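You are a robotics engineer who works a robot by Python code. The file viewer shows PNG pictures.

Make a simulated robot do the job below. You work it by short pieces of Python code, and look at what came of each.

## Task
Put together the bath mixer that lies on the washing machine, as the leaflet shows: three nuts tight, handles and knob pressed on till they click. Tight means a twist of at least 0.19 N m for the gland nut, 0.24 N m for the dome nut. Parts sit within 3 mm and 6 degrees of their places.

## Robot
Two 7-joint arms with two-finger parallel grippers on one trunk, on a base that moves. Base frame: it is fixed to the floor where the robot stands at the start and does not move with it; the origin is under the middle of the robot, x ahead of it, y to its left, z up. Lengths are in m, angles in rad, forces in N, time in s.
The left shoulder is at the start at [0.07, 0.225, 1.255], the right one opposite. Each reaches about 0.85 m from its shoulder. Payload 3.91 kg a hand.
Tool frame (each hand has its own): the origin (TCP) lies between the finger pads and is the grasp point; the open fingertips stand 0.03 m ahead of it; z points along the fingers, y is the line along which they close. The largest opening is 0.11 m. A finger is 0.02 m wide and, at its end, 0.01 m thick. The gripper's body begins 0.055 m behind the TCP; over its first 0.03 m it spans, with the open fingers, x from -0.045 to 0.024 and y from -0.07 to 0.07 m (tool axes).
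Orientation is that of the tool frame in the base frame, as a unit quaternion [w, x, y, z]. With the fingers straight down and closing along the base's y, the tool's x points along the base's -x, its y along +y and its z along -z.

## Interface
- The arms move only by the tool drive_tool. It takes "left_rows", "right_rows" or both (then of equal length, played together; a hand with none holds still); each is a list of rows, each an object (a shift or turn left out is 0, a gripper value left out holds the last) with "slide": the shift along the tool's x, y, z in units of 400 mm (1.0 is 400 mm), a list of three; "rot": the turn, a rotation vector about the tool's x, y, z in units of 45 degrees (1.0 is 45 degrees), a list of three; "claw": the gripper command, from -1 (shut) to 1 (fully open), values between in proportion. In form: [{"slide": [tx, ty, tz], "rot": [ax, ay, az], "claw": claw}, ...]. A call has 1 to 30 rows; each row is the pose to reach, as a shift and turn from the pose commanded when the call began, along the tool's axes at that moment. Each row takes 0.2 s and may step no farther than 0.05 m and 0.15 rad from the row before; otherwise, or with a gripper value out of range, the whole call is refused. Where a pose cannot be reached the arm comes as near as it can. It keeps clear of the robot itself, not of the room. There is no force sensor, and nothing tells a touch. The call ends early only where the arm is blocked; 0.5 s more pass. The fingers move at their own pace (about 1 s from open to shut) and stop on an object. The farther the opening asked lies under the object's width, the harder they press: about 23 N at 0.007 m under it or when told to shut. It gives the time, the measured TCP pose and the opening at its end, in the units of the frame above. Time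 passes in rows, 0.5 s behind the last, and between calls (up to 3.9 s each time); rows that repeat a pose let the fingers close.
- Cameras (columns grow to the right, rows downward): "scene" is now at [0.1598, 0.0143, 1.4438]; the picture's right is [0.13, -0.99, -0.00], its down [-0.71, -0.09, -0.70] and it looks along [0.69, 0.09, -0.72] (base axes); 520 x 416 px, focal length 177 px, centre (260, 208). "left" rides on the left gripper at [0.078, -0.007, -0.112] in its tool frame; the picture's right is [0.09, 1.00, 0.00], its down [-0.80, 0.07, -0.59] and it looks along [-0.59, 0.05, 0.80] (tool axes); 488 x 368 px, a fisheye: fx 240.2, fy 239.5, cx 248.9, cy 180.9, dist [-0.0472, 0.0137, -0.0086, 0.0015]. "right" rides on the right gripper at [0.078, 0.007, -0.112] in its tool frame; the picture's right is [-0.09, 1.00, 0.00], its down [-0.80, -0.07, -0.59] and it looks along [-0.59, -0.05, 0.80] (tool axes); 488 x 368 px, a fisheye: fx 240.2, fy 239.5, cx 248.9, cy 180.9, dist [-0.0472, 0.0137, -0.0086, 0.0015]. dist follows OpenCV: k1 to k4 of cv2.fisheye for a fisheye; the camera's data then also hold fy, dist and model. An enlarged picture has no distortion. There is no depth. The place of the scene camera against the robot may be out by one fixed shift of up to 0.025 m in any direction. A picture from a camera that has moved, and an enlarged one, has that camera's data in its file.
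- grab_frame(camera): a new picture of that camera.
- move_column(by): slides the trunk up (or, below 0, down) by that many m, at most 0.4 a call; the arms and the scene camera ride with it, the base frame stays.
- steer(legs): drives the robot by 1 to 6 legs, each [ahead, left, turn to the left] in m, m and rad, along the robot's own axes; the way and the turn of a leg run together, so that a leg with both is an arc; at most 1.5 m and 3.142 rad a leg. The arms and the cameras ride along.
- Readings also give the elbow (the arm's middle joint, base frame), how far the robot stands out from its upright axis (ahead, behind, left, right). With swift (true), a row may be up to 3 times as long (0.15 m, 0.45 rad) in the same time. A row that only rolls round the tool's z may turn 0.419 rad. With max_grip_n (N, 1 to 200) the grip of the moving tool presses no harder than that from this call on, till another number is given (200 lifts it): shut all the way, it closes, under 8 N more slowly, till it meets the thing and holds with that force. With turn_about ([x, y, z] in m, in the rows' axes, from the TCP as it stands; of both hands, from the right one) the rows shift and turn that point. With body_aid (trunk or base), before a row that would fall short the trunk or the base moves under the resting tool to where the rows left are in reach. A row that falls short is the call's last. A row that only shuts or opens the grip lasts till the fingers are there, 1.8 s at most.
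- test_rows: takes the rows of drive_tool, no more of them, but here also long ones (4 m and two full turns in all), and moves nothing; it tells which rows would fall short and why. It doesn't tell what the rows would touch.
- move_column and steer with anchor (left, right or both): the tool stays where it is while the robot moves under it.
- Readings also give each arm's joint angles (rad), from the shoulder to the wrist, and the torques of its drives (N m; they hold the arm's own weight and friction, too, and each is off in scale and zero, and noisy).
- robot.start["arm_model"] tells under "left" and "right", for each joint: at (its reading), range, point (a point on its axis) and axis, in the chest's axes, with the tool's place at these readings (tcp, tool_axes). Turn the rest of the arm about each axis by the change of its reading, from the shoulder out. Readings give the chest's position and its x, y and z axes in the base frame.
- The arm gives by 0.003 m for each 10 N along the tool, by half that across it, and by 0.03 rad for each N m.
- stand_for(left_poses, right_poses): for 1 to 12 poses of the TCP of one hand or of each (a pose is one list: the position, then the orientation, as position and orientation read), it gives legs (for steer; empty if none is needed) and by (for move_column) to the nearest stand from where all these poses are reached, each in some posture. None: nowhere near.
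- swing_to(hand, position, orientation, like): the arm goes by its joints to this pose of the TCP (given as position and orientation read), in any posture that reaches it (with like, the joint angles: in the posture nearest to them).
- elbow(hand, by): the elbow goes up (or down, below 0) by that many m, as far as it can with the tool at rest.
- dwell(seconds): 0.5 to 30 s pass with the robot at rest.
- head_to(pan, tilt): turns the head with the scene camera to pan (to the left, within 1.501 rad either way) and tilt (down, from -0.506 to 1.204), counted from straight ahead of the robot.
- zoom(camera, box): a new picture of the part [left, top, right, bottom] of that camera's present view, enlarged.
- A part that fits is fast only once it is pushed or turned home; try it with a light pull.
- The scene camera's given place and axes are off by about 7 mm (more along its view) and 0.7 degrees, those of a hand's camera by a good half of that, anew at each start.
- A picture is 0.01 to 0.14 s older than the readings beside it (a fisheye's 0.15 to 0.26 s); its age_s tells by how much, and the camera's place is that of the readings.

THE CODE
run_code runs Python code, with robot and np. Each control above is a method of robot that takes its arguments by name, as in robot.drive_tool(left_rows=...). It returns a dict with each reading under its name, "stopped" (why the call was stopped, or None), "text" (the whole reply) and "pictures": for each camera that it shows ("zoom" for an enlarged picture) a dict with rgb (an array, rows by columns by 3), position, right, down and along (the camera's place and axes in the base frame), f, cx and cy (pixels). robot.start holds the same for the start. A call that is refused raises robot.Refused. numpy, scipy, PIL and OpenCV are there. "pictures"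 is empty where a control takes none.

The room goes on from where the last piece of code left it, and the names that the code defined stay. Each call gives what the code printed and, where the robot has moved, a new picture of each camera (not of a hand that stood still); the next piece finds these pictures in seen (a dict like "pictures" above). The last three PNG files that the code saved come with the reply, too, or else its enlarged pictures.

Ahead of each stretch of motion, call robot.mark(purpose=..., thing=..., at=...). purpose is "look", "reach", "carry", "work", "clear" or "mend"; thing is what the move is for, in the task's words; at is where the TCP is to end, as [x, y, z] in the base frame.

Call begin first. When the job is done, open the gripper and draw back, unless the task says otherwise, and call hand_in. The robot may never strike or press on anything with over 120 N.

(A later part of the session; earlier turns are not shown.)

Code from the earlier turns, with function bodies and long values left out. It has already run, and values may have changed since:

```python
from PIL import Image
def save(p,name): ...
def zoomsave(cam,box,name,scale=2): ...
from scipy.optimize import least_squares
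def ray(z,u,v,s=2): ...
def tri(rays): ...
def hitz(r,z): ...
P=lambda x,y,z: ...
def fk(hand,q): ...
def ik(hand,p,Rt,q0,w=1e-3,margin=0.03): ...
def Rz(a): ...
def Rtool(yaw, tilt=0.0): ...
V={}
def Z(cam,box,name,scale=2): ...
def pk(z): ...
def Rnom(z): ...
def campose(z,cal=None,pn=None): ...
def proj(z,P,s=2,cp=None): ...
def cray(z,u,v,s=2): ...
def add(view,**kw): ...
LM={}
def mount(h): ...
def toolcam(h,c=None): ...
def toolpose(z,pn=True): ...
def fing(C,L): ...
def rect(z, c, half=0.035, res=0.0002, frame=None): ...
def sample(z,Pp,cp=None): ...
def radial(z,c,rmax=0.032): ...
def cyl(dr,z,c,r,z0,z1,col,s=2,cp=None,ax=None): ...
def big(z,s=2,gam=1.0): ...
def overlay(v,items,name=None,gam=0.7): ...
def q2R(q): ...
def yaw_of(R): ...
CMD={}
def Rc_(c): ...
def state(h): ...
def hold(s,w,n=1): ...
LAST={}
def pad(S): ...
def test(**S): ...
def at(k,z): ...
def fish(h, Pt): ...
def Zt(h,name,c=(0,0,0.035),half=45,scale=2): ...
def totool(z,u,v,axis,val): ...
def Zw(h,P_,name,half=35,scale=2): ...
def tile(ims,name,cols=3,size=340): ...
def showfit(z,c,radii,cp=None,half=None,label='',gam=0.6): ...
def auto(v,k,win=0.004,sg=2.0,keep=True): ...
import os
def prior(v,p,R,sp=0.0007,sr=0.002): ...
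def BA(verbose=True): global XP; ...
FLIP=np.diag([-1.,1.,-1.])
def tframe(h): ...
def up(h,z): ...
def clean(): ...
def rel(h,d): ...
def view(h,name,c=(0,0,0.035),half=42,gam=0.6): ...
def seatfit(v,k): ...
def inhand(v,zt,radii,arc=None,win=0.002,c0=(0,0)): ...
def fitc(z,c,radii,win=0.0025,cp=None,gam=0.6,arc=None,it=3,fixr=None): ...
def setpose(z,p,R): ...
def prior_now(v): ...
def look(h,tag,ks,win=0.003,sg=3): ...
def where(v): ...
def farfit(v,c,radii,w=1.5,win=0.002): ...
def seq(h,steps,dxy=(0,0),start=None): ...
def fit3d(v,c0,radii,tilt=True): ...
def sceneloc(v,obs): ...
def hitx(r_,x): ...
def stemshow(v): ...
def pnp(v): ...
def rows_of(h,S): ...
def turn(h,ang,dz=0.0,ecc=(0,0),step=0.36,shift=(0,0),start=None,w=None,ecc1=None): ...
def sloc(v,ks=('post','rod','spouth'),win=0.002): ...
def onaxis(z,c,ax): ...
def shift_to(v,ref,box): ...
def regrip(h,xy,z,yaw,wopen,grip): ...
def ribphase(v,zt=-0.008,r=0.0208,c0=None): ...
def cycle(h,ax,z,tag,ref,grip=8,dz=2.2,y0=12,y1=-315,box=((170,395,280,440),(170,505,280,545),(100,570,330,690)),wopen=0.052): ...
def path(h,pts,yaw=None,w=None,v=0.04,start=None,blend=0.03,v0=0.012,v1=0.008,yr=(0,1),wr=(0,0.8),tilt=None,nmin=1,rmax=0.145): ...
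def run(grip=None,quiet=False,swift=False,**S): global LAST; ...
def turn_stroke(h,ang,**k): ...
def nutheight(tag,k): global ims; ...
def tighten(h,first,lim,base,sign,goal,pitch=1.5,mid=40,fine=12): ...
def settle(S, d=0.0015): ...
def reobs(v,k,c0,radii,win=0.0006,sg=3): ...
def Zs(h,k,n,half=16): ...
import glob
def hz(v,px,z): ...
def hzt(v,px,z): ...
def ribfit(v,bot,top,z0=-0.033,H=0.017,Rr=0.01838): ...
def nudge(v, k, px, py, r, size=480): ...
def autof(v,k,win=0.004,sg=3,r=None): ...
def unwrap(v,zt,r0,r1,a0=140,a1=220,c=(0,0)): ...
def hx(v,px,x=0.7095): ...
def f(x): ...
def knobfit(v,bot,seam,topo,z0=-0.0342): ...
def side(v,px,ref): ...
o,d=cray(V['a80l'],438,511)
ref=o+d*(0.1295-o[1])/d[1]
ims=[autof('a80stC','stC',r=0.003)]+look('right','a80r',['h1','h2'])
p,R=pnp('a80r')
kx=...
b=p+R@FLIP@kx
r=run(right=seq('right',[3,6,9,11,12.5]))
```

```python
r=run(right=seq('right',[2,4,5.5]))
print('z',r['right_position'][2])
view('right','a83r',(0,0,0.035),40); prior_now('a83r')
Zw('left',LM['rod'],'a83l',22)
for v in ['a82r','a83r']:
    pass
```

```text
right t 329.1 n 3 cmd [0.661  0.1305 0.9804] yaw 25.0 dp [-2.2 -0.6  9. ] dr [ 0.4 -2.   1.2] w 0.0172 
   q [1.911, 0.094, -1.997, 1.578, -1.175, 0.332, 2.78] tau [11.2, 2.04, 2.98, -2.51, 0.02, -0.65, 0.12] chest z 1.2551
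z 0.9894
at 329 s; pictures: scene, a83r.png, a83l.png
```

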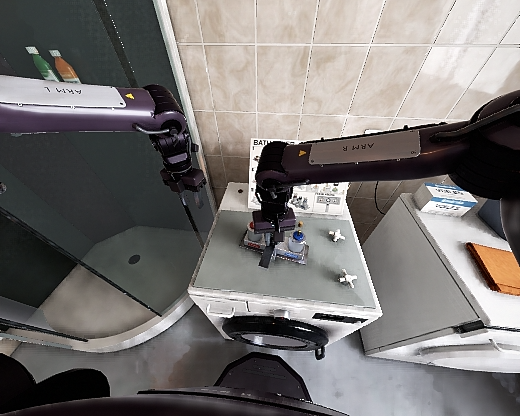

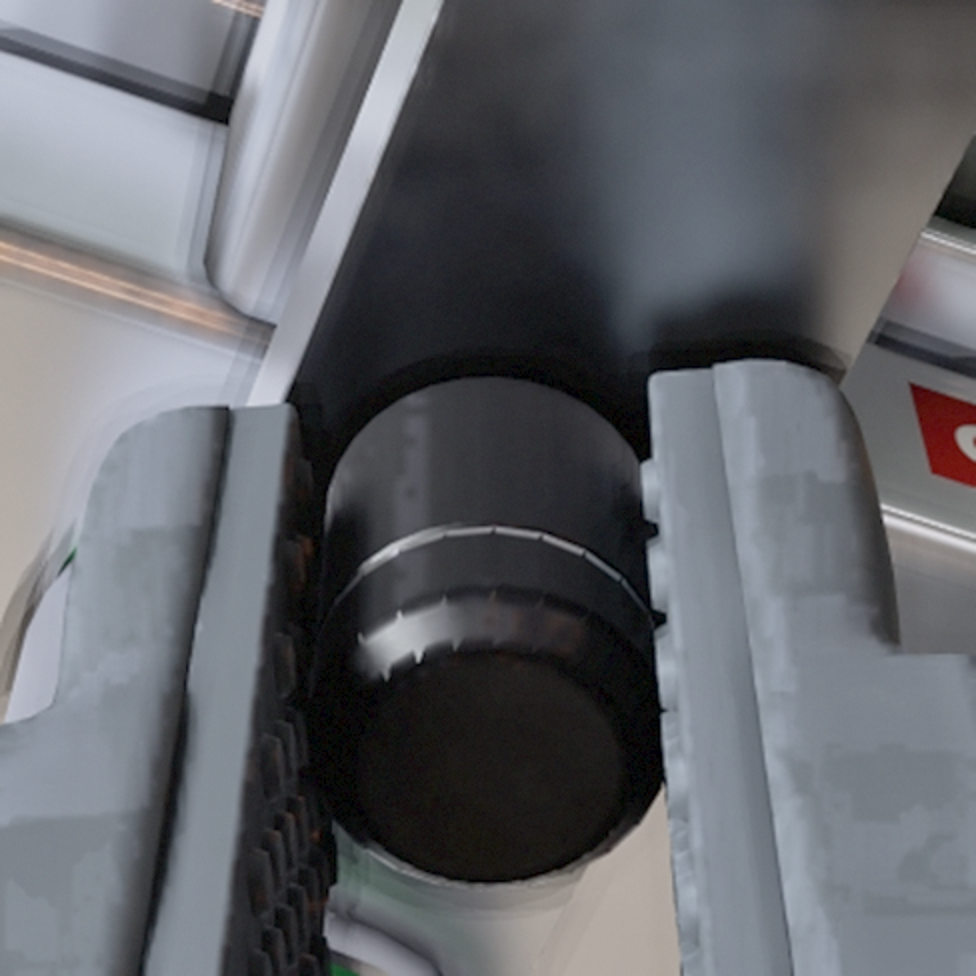

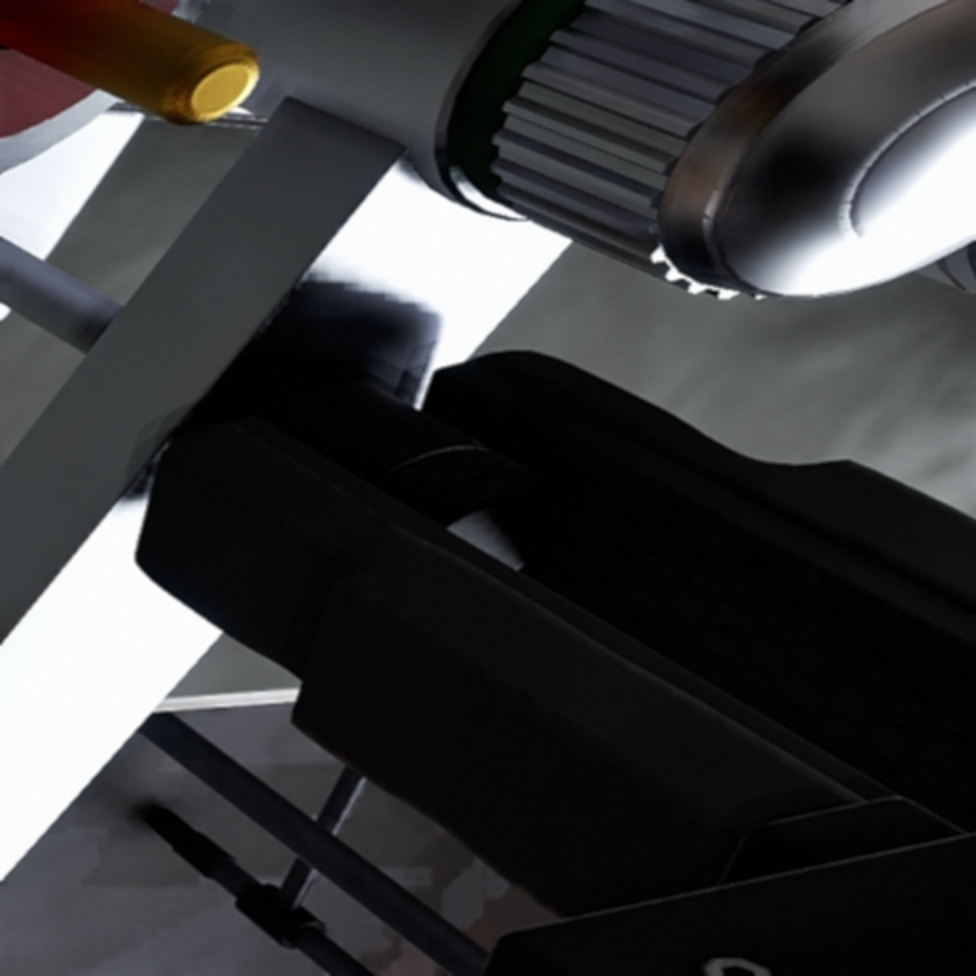

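```python
robot.mark(purpose='work',thing='black knob',at=list(rel('right',[0,0,9.8])))
r=run(right=seq('right',[-4,-7.5,-9,-9.8]))
print('z',r['right_position'][2])
view('right','a84r',(0,0,0.035),40); prior_now('a84r')
Zw('left',LM['rod'],'a84l',22)
```

```text
right t 330.5 n 4 cmd [0.661  0.1305 0.9902] yaw 25.0 dp [-1.9 -0.9  1.7] dr [-3.9 -0.9  1.2] w 0.0168 
   q [1.934, 0.091, -2.007, 1.588, -1.166, 0.351, 2.794] tau [17.31, 2.97, 7.14, -3.72, -0.08, -0.14, 0.01] chest z 1.2538
z 0.9919
at 330 s; pictures: scene, right, a84r.png, a84l.png
```

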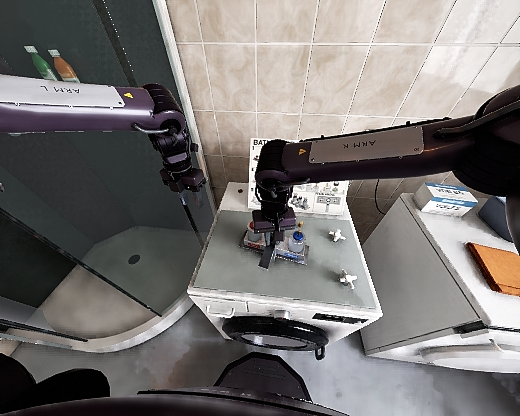

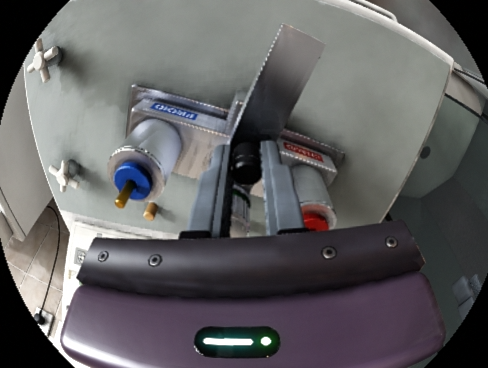

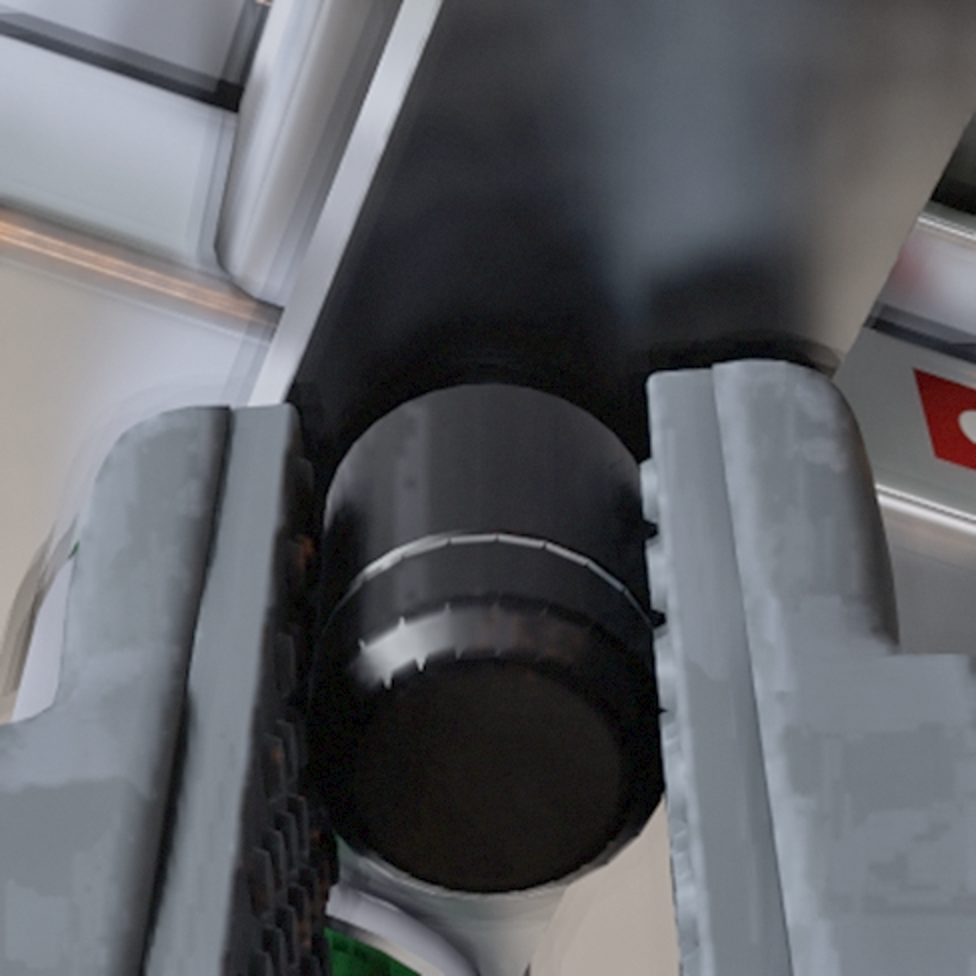

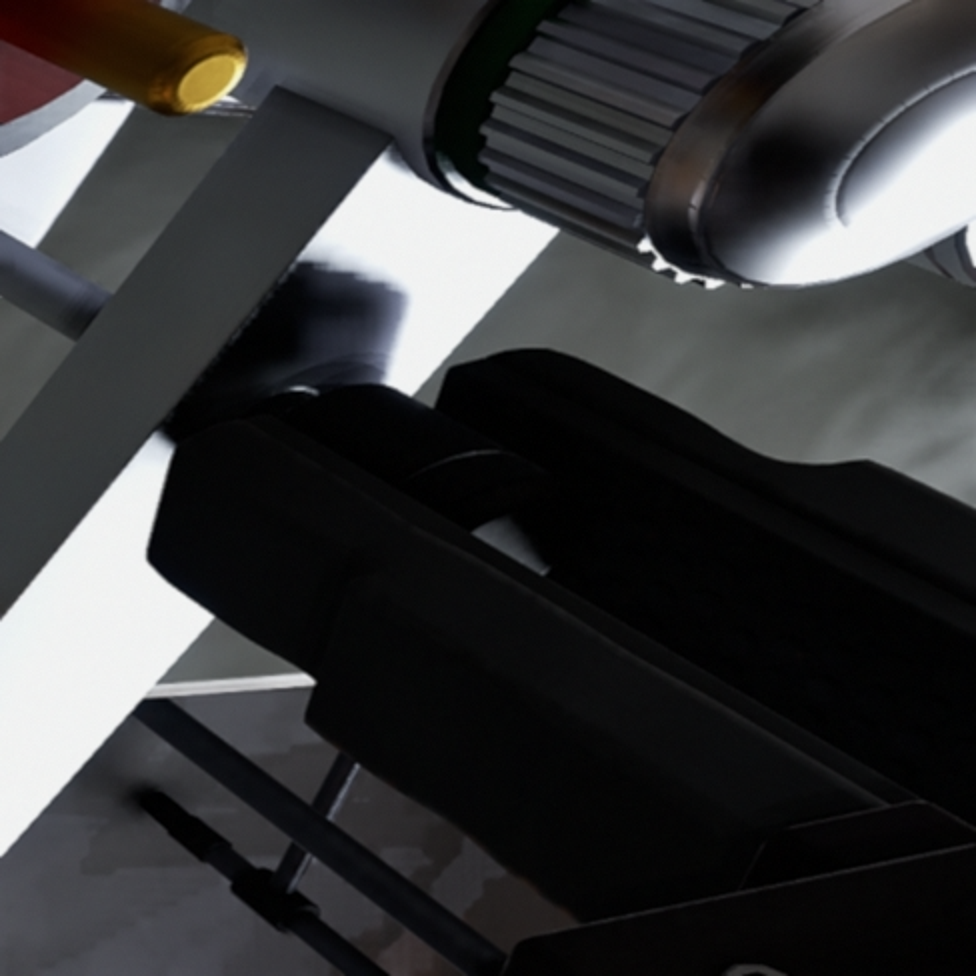

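```python
for n in glob.glob('*.png'): os.remove(n)
out=[]
for v in ['a80l','a82l','a83l','a84l']:
    a=np.asarray(V[v]['rgb']).astype(float)/255
    im=Image.fromarray((255*np.clip(a*1.0,0,1)**0.35).astype(np.uint8)).resize((976,976),Image.BICUBIC).crop((150,250,800,750)); out.append(im)
o=Image.new('RGB',(1300,1000))
for i,im in enumerate(out): o.paste(im,((i%2)*650,(i//2)*500))
o.save('cmp.png')
def zaxis(v,px,ref):
    o,d=cray(V[v],*px); t=(ref[:2]-o[:2])@d[:2]/(d[:2]@d[:2]); return (o+d*t)[2]
print([zaxis('a80l',p,ref) for p in [(438,511),(306,434)]])
```

```text
[np.float64(0.9734976113329104), np.float64(0.9559691690948319)]
at 330 s; pictures: cmp.png
```

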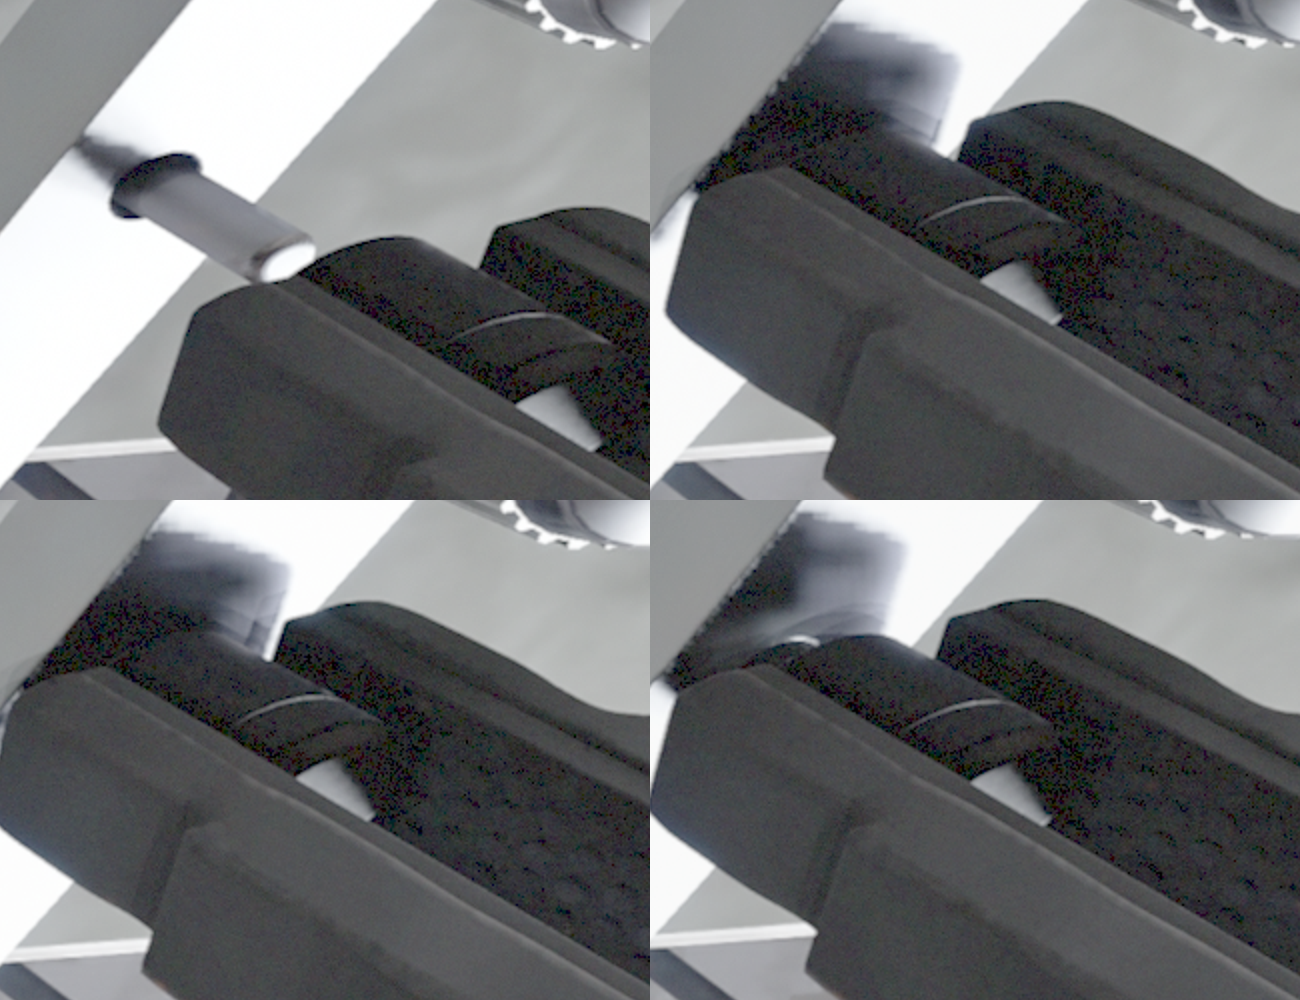

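```python
C3=hz('a80l',(427,150),0.956)
def seamz(v,corner,pts,ax=ref,r=0.00903,C=None):
    C=C3 if C is None else C
    o,d=cray(V[v],*corner); sh=C-(o+d*((C-o)@d))
    n=np.array([0.94,-0.337])
    def f(x):
        res=[]
        for p in pts:
            o,d=cray(V[v],*p); o=o+sh; q=o+d*(x[0]-o[2])/d[2]; res.append(np.linalg.norm(q[:2]-ax[:2]-n*x[1])-r)
        return res
    s=least_squares(f,[0.975,0],x_scale=1e-3); print(v,'bottom over arm',round((s.x[0]-0.01574-0.956)*1e3,2),'lat',round(s.x[1]*1e3,2),'shift',np.round(sh*1e3,1),np.round(s.fun*1e3,2))
seamz('a80l',(427,150),[(600,589),(640,571),(680,563),(700,563)])
seamz('a82l',(428,151),[(420,473),(460,455),(500,447),(520,449)])
seamz('a83l',(404,151),[(390,472),(430,454),(465,445),(482,447)])
seamz('a84l',(391,137),[(405,478),(445,460),(485,450),(505,451)])
r=robot.grab_frame(camera='left'); print(r['pictures']['left'].keys(), r['pictures']['left'].get('age_s'))
print(LAST['text'])
```

```text
a80l bottom over arm 17.21 lat 10.81 shift [ 0. -0.  0.] [ 0.98 -1.19 -0.56  0.92]
a82l bottom over arm 2.84 lat 0.11 shift [ 0.1  0.1 -0.1] [ 0.01 -0.02  0.02 -0.01]
a83l bottom over arm 2.7 lat -0.4 shift [ 0.3 -1.2  1.3] [ 0.01 -0.07  0.15 -0.09]
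a84l bottom over arm 6.78 lat -0.44 shift [-0.5 -2.1  2.7] [ 0.07 -0.11  0.05  0.01]
dict_keys(['position', 'right', 'down', 'along', 'f', 'cx', 'cy', 'fy', 'dist', 'model', 'age_s', 'rgb']) 0.178
time_s: 330.5
left_position: [0.6786, 0.3998, 1.0594]
left_orientation: [0.0, 1.0, 0.002, 0.0]
left_width: 0.0417
left_joint angles: [2.258, 0.693, -2.377, 1.618, -1.222, 0.492, -0.935]
left_joint torques: [22.37, -2.71, 8.48, -4.18, 0.09, -0.06, -0.2]
left_elbow: [0.3999, 0.4777, 1.3935]
right_position: [0.6591, 0.1296, 0.9919]
right_orientation: [0.0, -0.217, 0.976, -0.002]
right_width: 0.0168
right_joint angles: [1.934, 0.091, -2.007, 1.588, -1.166, 0.351, 2.794]
right_joint torques: [17.31, 2.97, 7.14, -3.72, -0.08, -0.14, 0.01]
right_elbow: [0.5929, -0.14, 1.3543]
right joints allow a turn about the tool's z of: [0.349, -6.109]
trunk travel left (down, up): [-0.75, 0.19]
robot x, y, heading: [0.2075, 0.0335, 0.172]
stands out: [0.629, 0.265, 0.489, 0.298]
chest position: [0.211, 0.0324, 1.2538]
chest axes: [[0.9856, 0.1688, -0.0044], [-0.1688, 0.9856, -0.0013], [0.0041, 0.002, 1.0]]
head pan, tilt: [0.131, 0.794]
at 330 s; pictures: none, as the robot has not moved
```

```python
robot.mark(purpose='mend',thing='black knob',at=list(rel('right',[0,0,-6])))
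S=seq('right',[-5,-12,-15,-13,-9,-4,0,3,6])
r=run(right=S)
print('z',r['right_position'][2])
view('right','a85r',(0,0,0.035),40); prior_now('a85r')
Zw('left',LM['rod'],'a85l',22)
```

```text
right t 332.4 n 9 cmd [0.661  0.1305 0.9842] yaw 25.0 dp [-2.8 -0.9  2.9] dr [-1.5 -2.4  1.2] w 0.0168 
   q [1.92, 0.094, -2.002, 1.588, -1.168, 0.333, 2.791] tau [13.74, 2.89, 5.63, -2.35, -0.08, -0.08, 0.09] chest z 1.2539
z 0.9871
at 332 s; pictures: scene, right, a85r.png, a85l.png
```

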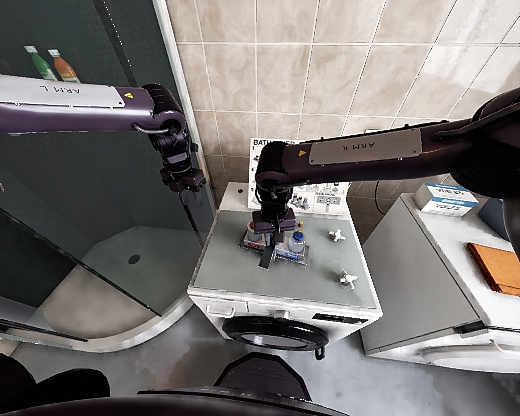

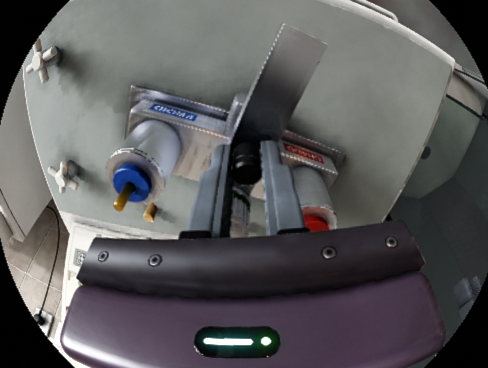

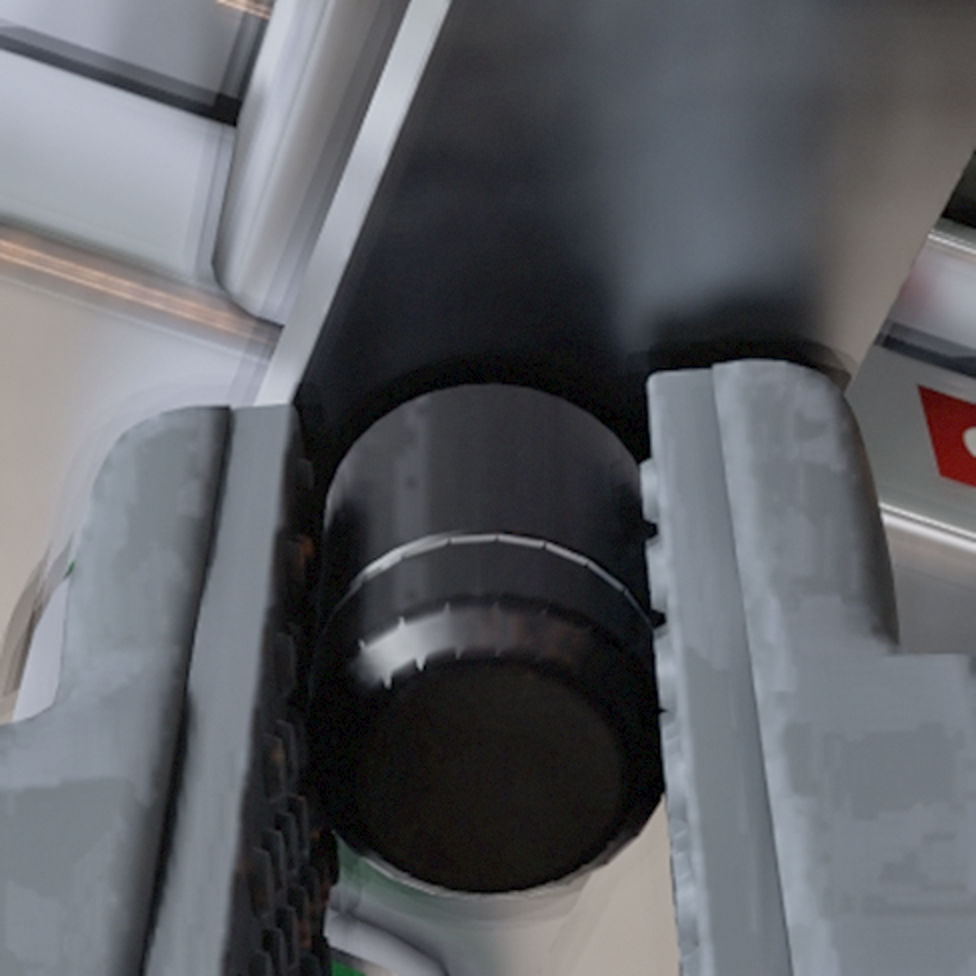

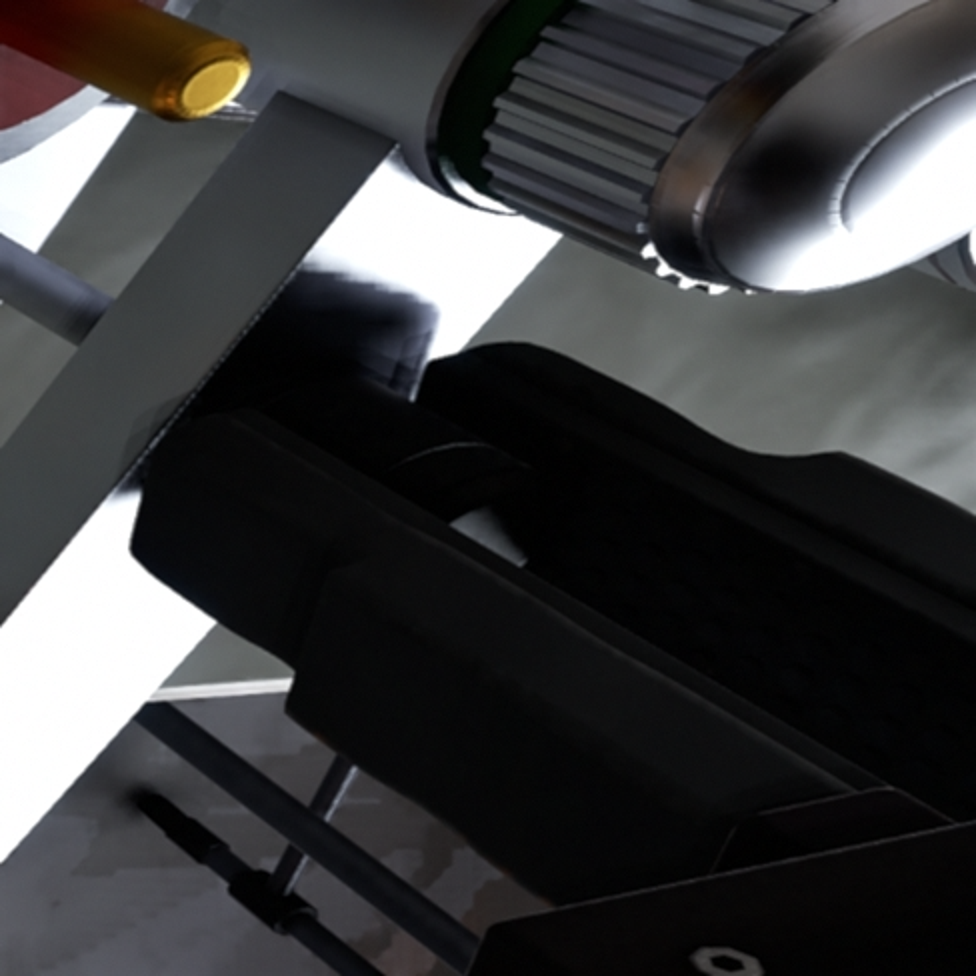

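```python
S=seq('right',[-3]); S+=hold(S[-1],0.026)
top=np.array([CMD['right']['p'][0]+0.0005,CMD['right']['p'][1]+0.0002,1.0135])
S+=path('right',[top],start=S[-1],v=0.015,v0=0.008,v1=0.005); S+=hold(S[-1],0.0,2)
robot.mark(purpose='reach',thing='black knob',at=list(top))
r=run(right=S)
view('right','a86r',(0,0,0.035),40); prior_now('a86r')
Zw('left',LM['rod'],'a86l',22); big(V['a86l'],2,0.4).save('a86l.png')
Zw('scene',LM['rod'],'a86s',16)
```

```text
right t 335.2 n 8 cmd [0.6615 0.1307 1.0135] yaw 25.0 dp [-1.  -0.3  2.4] dr [-2.  -0.4  1.2] w 0.0003 
   q [1.976, 0.101, -1.979, 1.597, -1.196, 0.389, 2.789] tau [16.4, 3.88, 7.56, -3.25, 0.0, -0.18, 0.12] chest z 1.2539
at 335 s; pictures: scene, right, a86r.png, a86l.png, a86s.png
```

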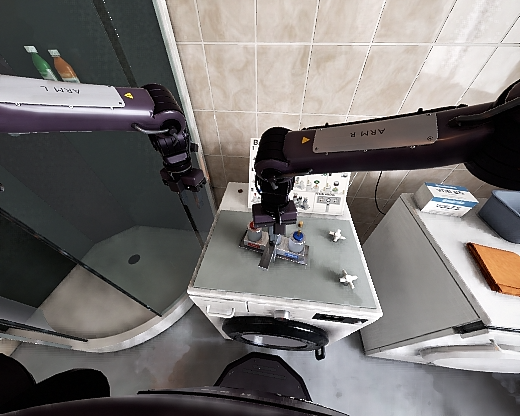

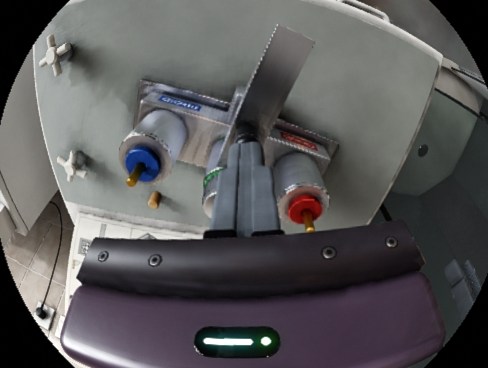

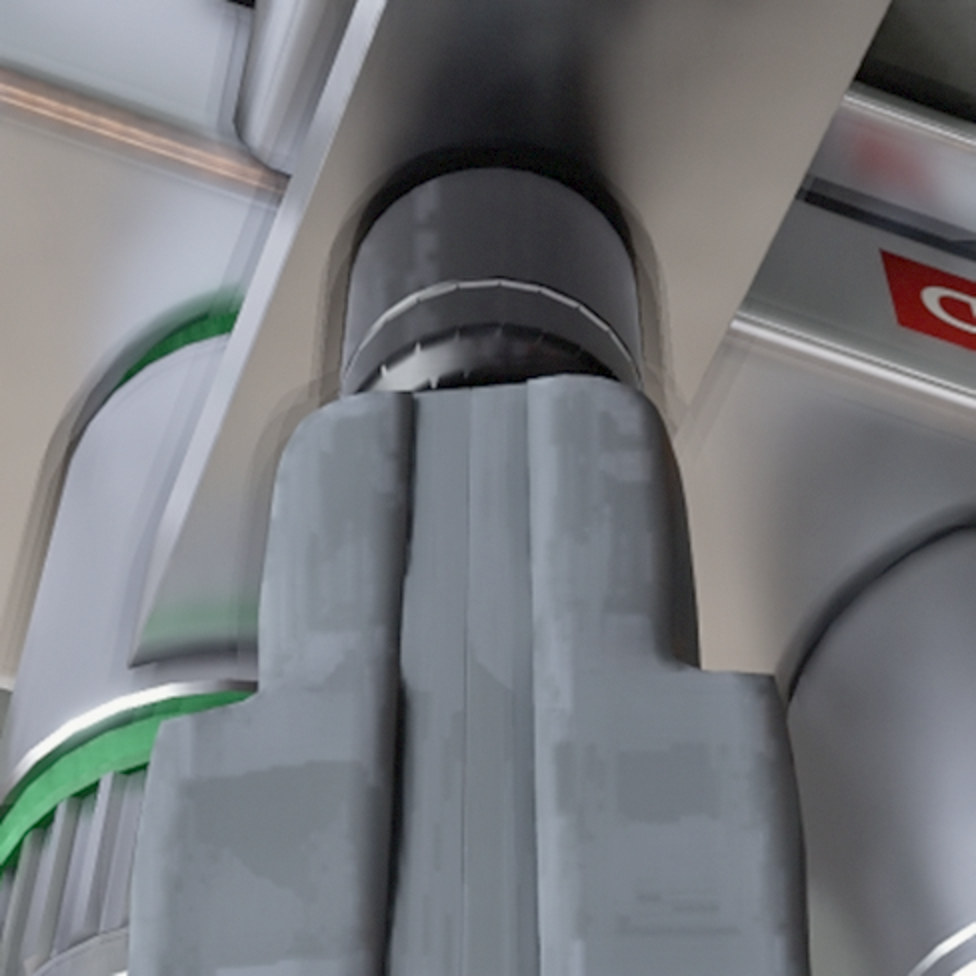

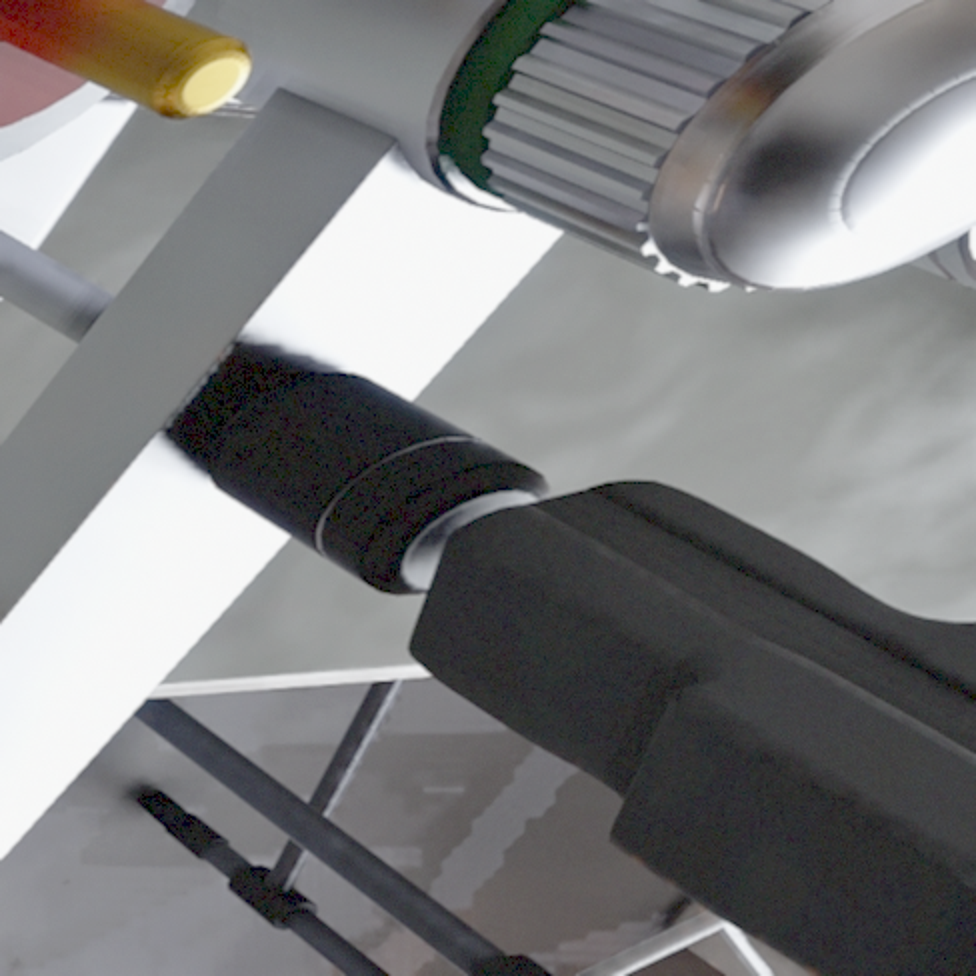

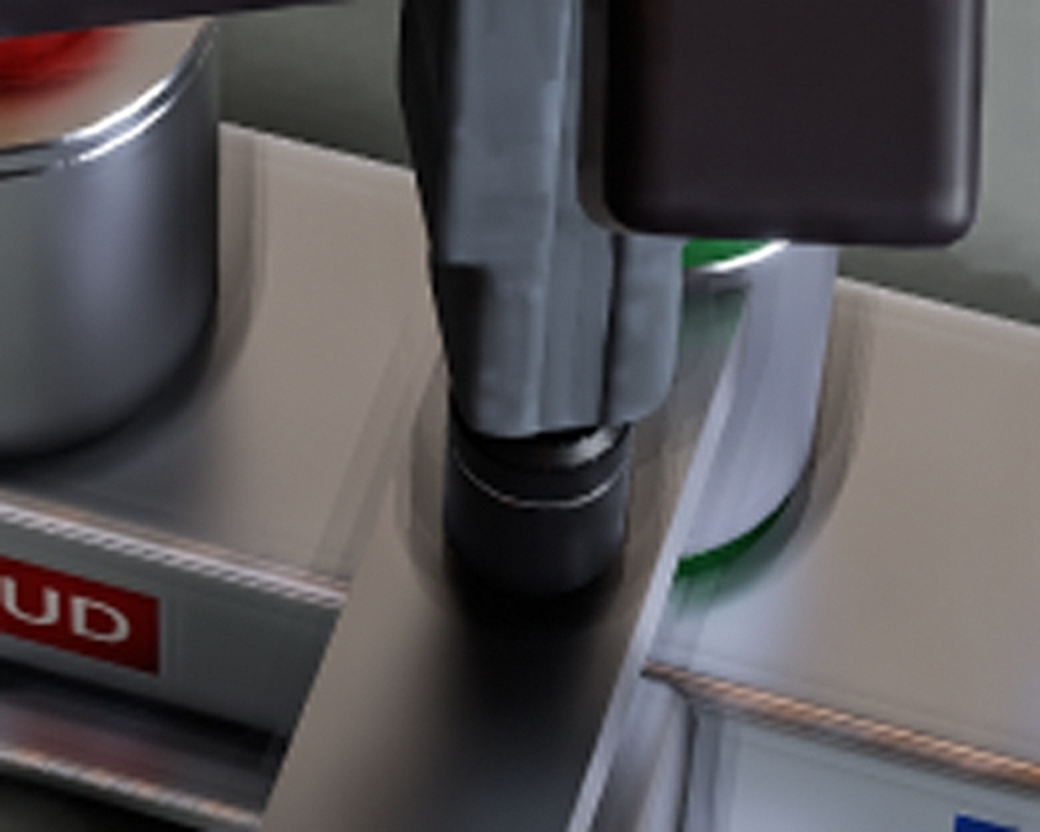

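```python
robot.mark(purpose='work',thing='black knob',at=list(rel('right',[0,0,-6.5])))
r=run(right=seq('right',[3,6,9.5,13,15.5,16.7],(-0.3,-0.3)))
print('z',r['right_position'][2])
view('right','a87r',(0,0,0.035),40); prior_now('a87r')
Zw('left',LM['rod'],'a87l',22); big(V['a87l'],2,0.4).save('a87l.png')
Zw('scene',LM['rod'],'a87s',16)
```

```text
right t 336.6 n 6 cmd [0.6612 0.1304 0.9968] yaw 25.0 dp [-1.8 -0.2 13.8] dr [ 1.3 -5.9 -0.7] w 0.0003 
   q [1.958, 0.099, -1.984, 1.588, -1.19, 0.372, 2.786] tau [5.86, 0.93, 0.98, -0.17, 0.52, -0.56, 0.08] chest z 1.2558
z 1.0106
at 337 s; pictures: scene, right, a87r.png, a87l.png, a87s.png
```

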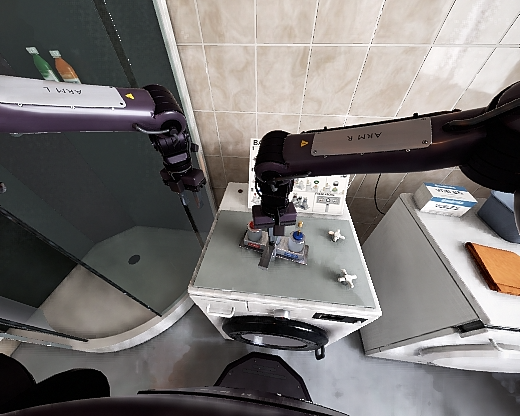

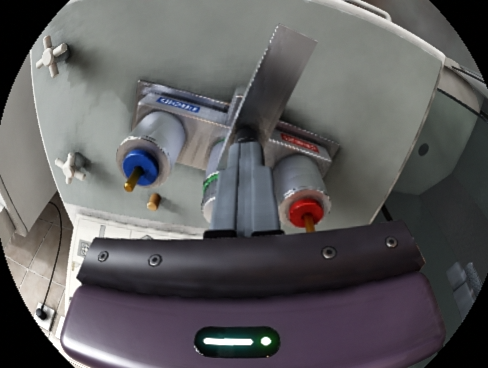

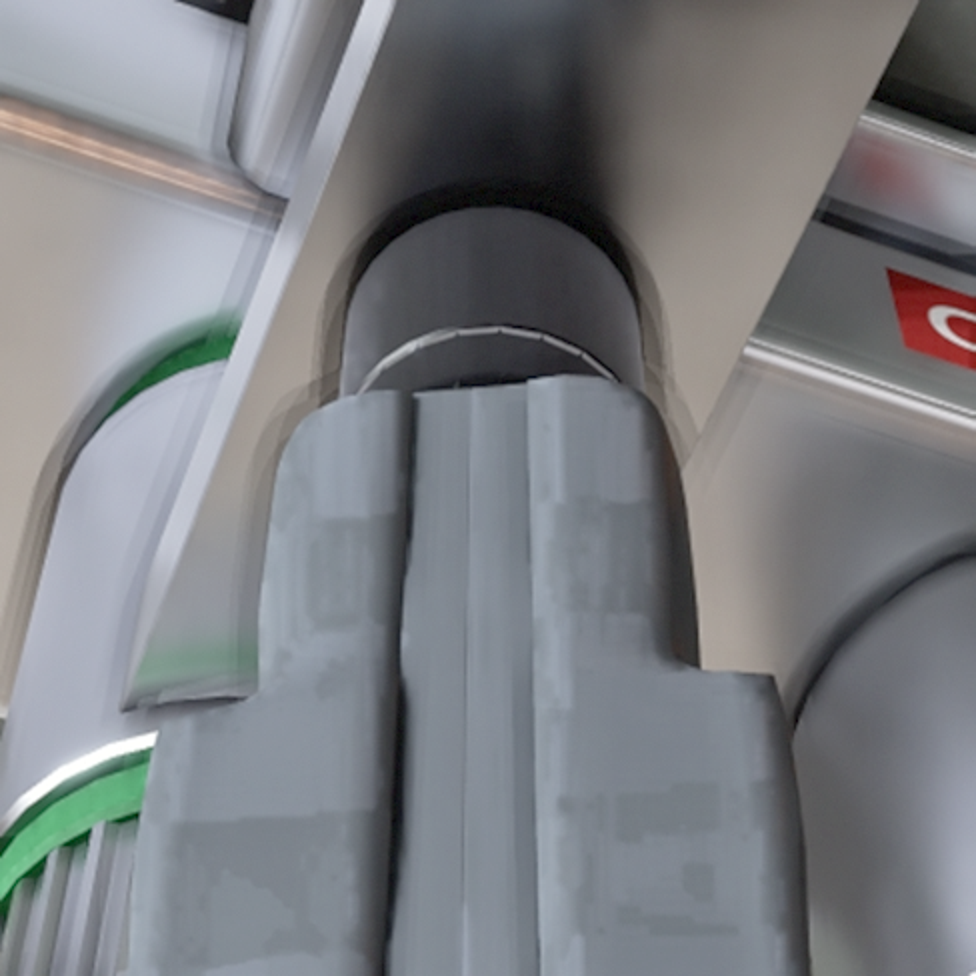

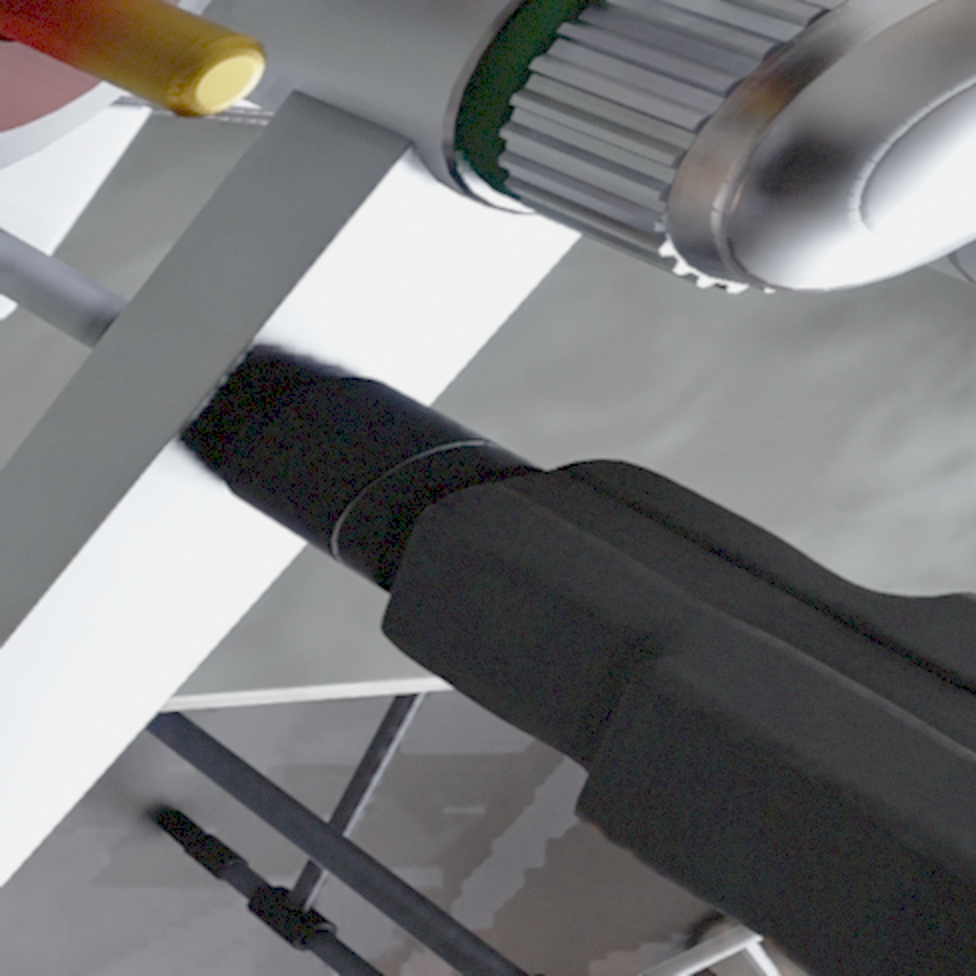

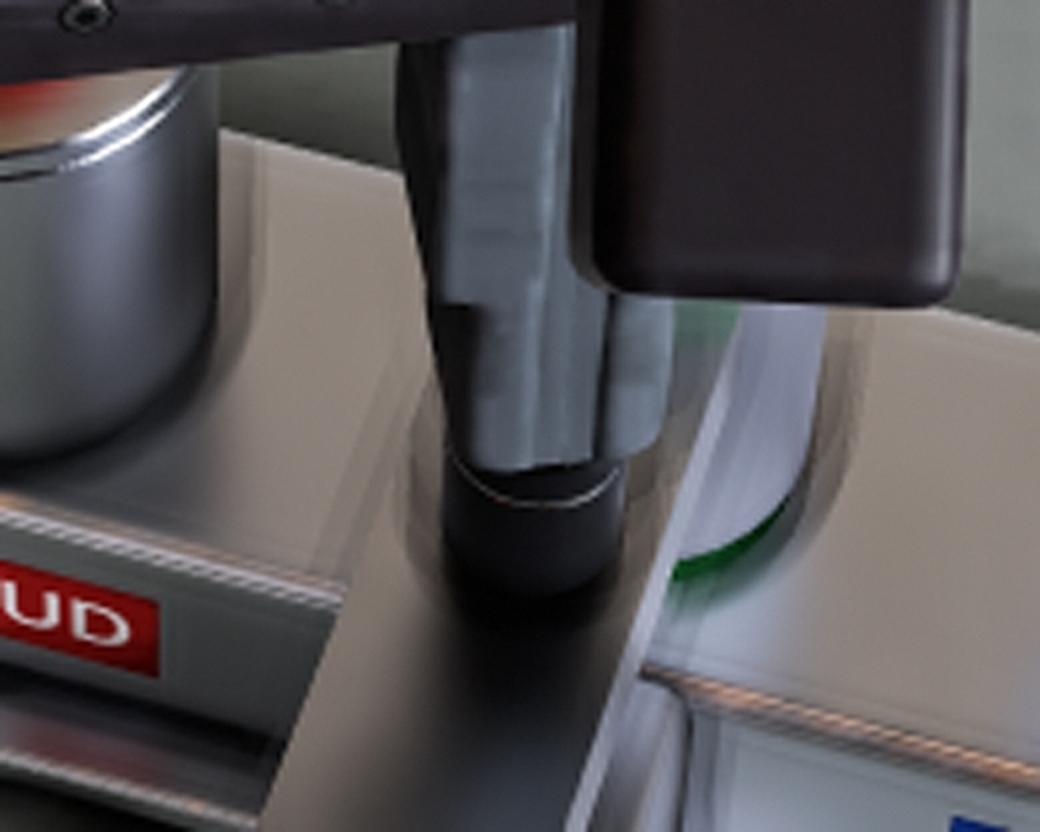

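```python
for n in glob.glob('*.png'): os.remove(n)
S=seq('right',[-7,-13,-15.5]); S+=hold(S[-1],0.025)
low=np.array([0.6612,0.1305,0.9965])
S+=path('right',[low],start=S[-1],v=0.01,v0=0.006,v1=0.004); S+=hold(S[-1],0.0,2)
robot.mark(purpose='work',thing='black knob',at=list(low))
r=run(grip=3,right=S)
Zw('left',LM['rod'],'a88l',22); big(V['a88l'],2,0.4).save('a88l.png')
view('right','a88r',(0,0,0.035),40); prior_now('a88r')
```

```text
right t 341.7 n 9 cmd [0.6612 0.1305 0.9965] yaw 25.0 dp [-3.9 -1.   2. ] dr [-0.4  2.   1.2] w 0.0176 
   q [1.934, 0.101, -1.984, 1.592, -1.189, 0.351, 2.784] tau [16.08, 3.13, 6.88, -1.83, -0.22, 0.21, 0.11] chest z 1.2544
at 342 s; pictures: scene, right, a88l.png, a88r.png
```

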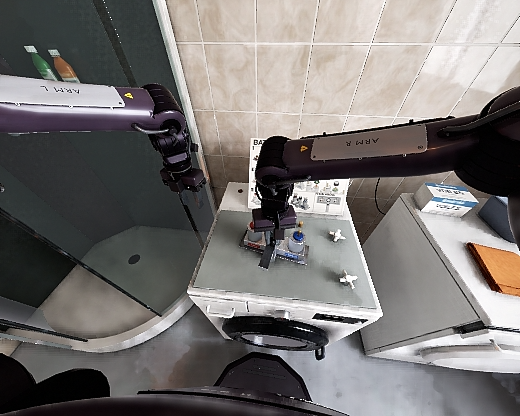

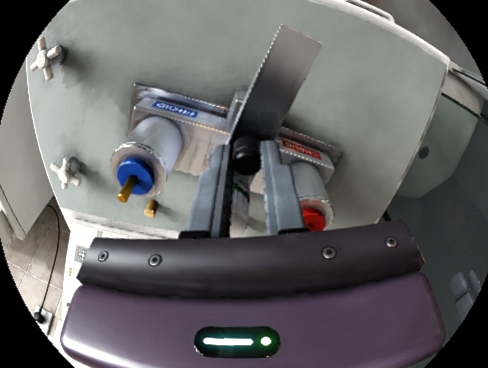

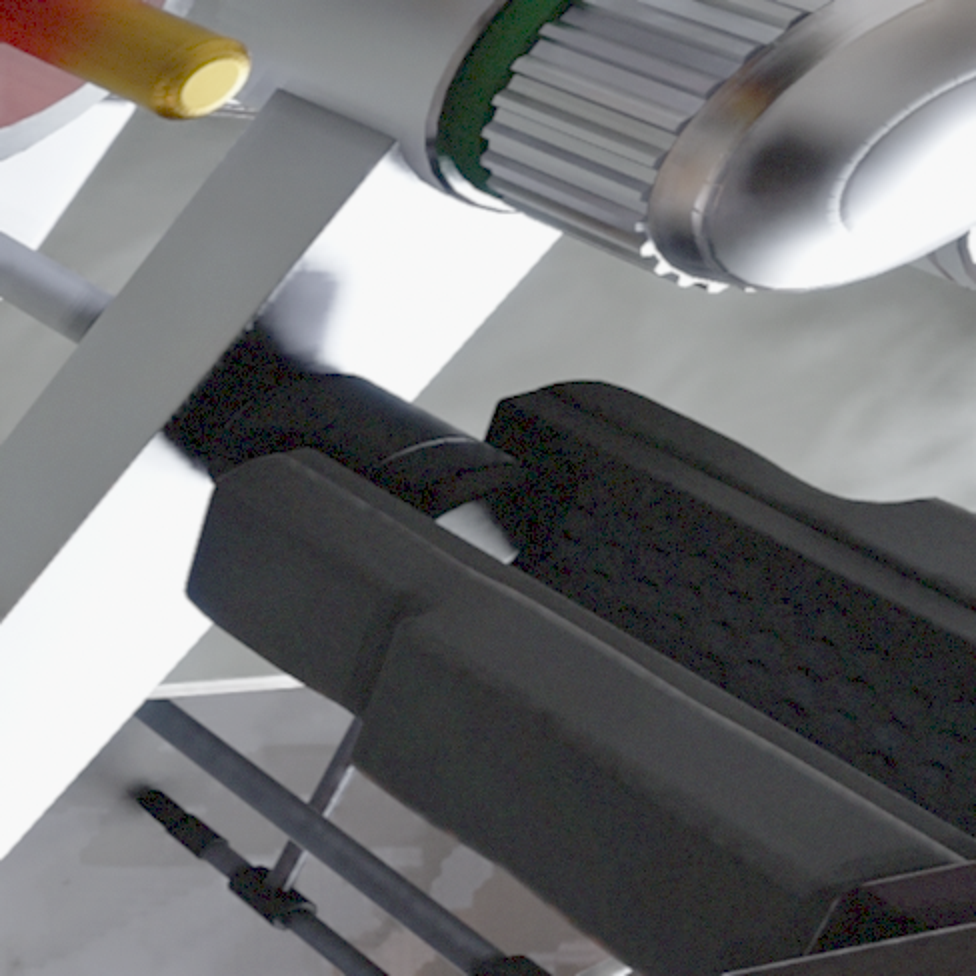

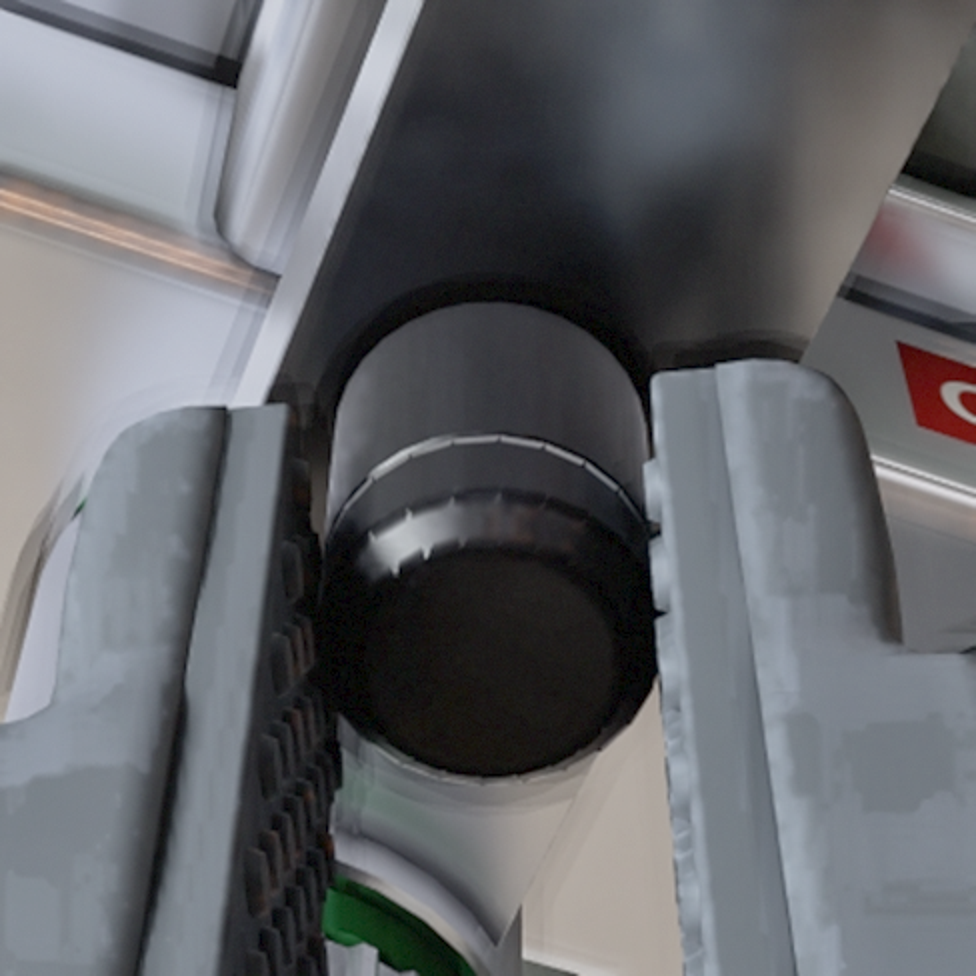

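```python
r=run(right=seq('right',[-1,-2,-3]))
Zw('left',LM['rod'],'a89l',22); big(V['a89l'],2,0.4).save('a89l.png')
view('right','a89r',(0,0,0.035),40); prior_now('a89r')
```

```text
right t 342.5 n 3 cmd [0.6612 0.1305 0.9995] yaw 25.0 dp [-2.8 -0.6 -1.2] dr [-1.3  5.9  5.1] w 0.0177 
   q [1.936, 0.105, -1.983, 1.59, -1.19, 0.356, 2.78] tau [18.61, 4.94, 7.4, -3.14, -0.63, -0.36, 0.07] chest z 1.2549
at 343 s; pictures: scene, a89l.png, a89r.png
```

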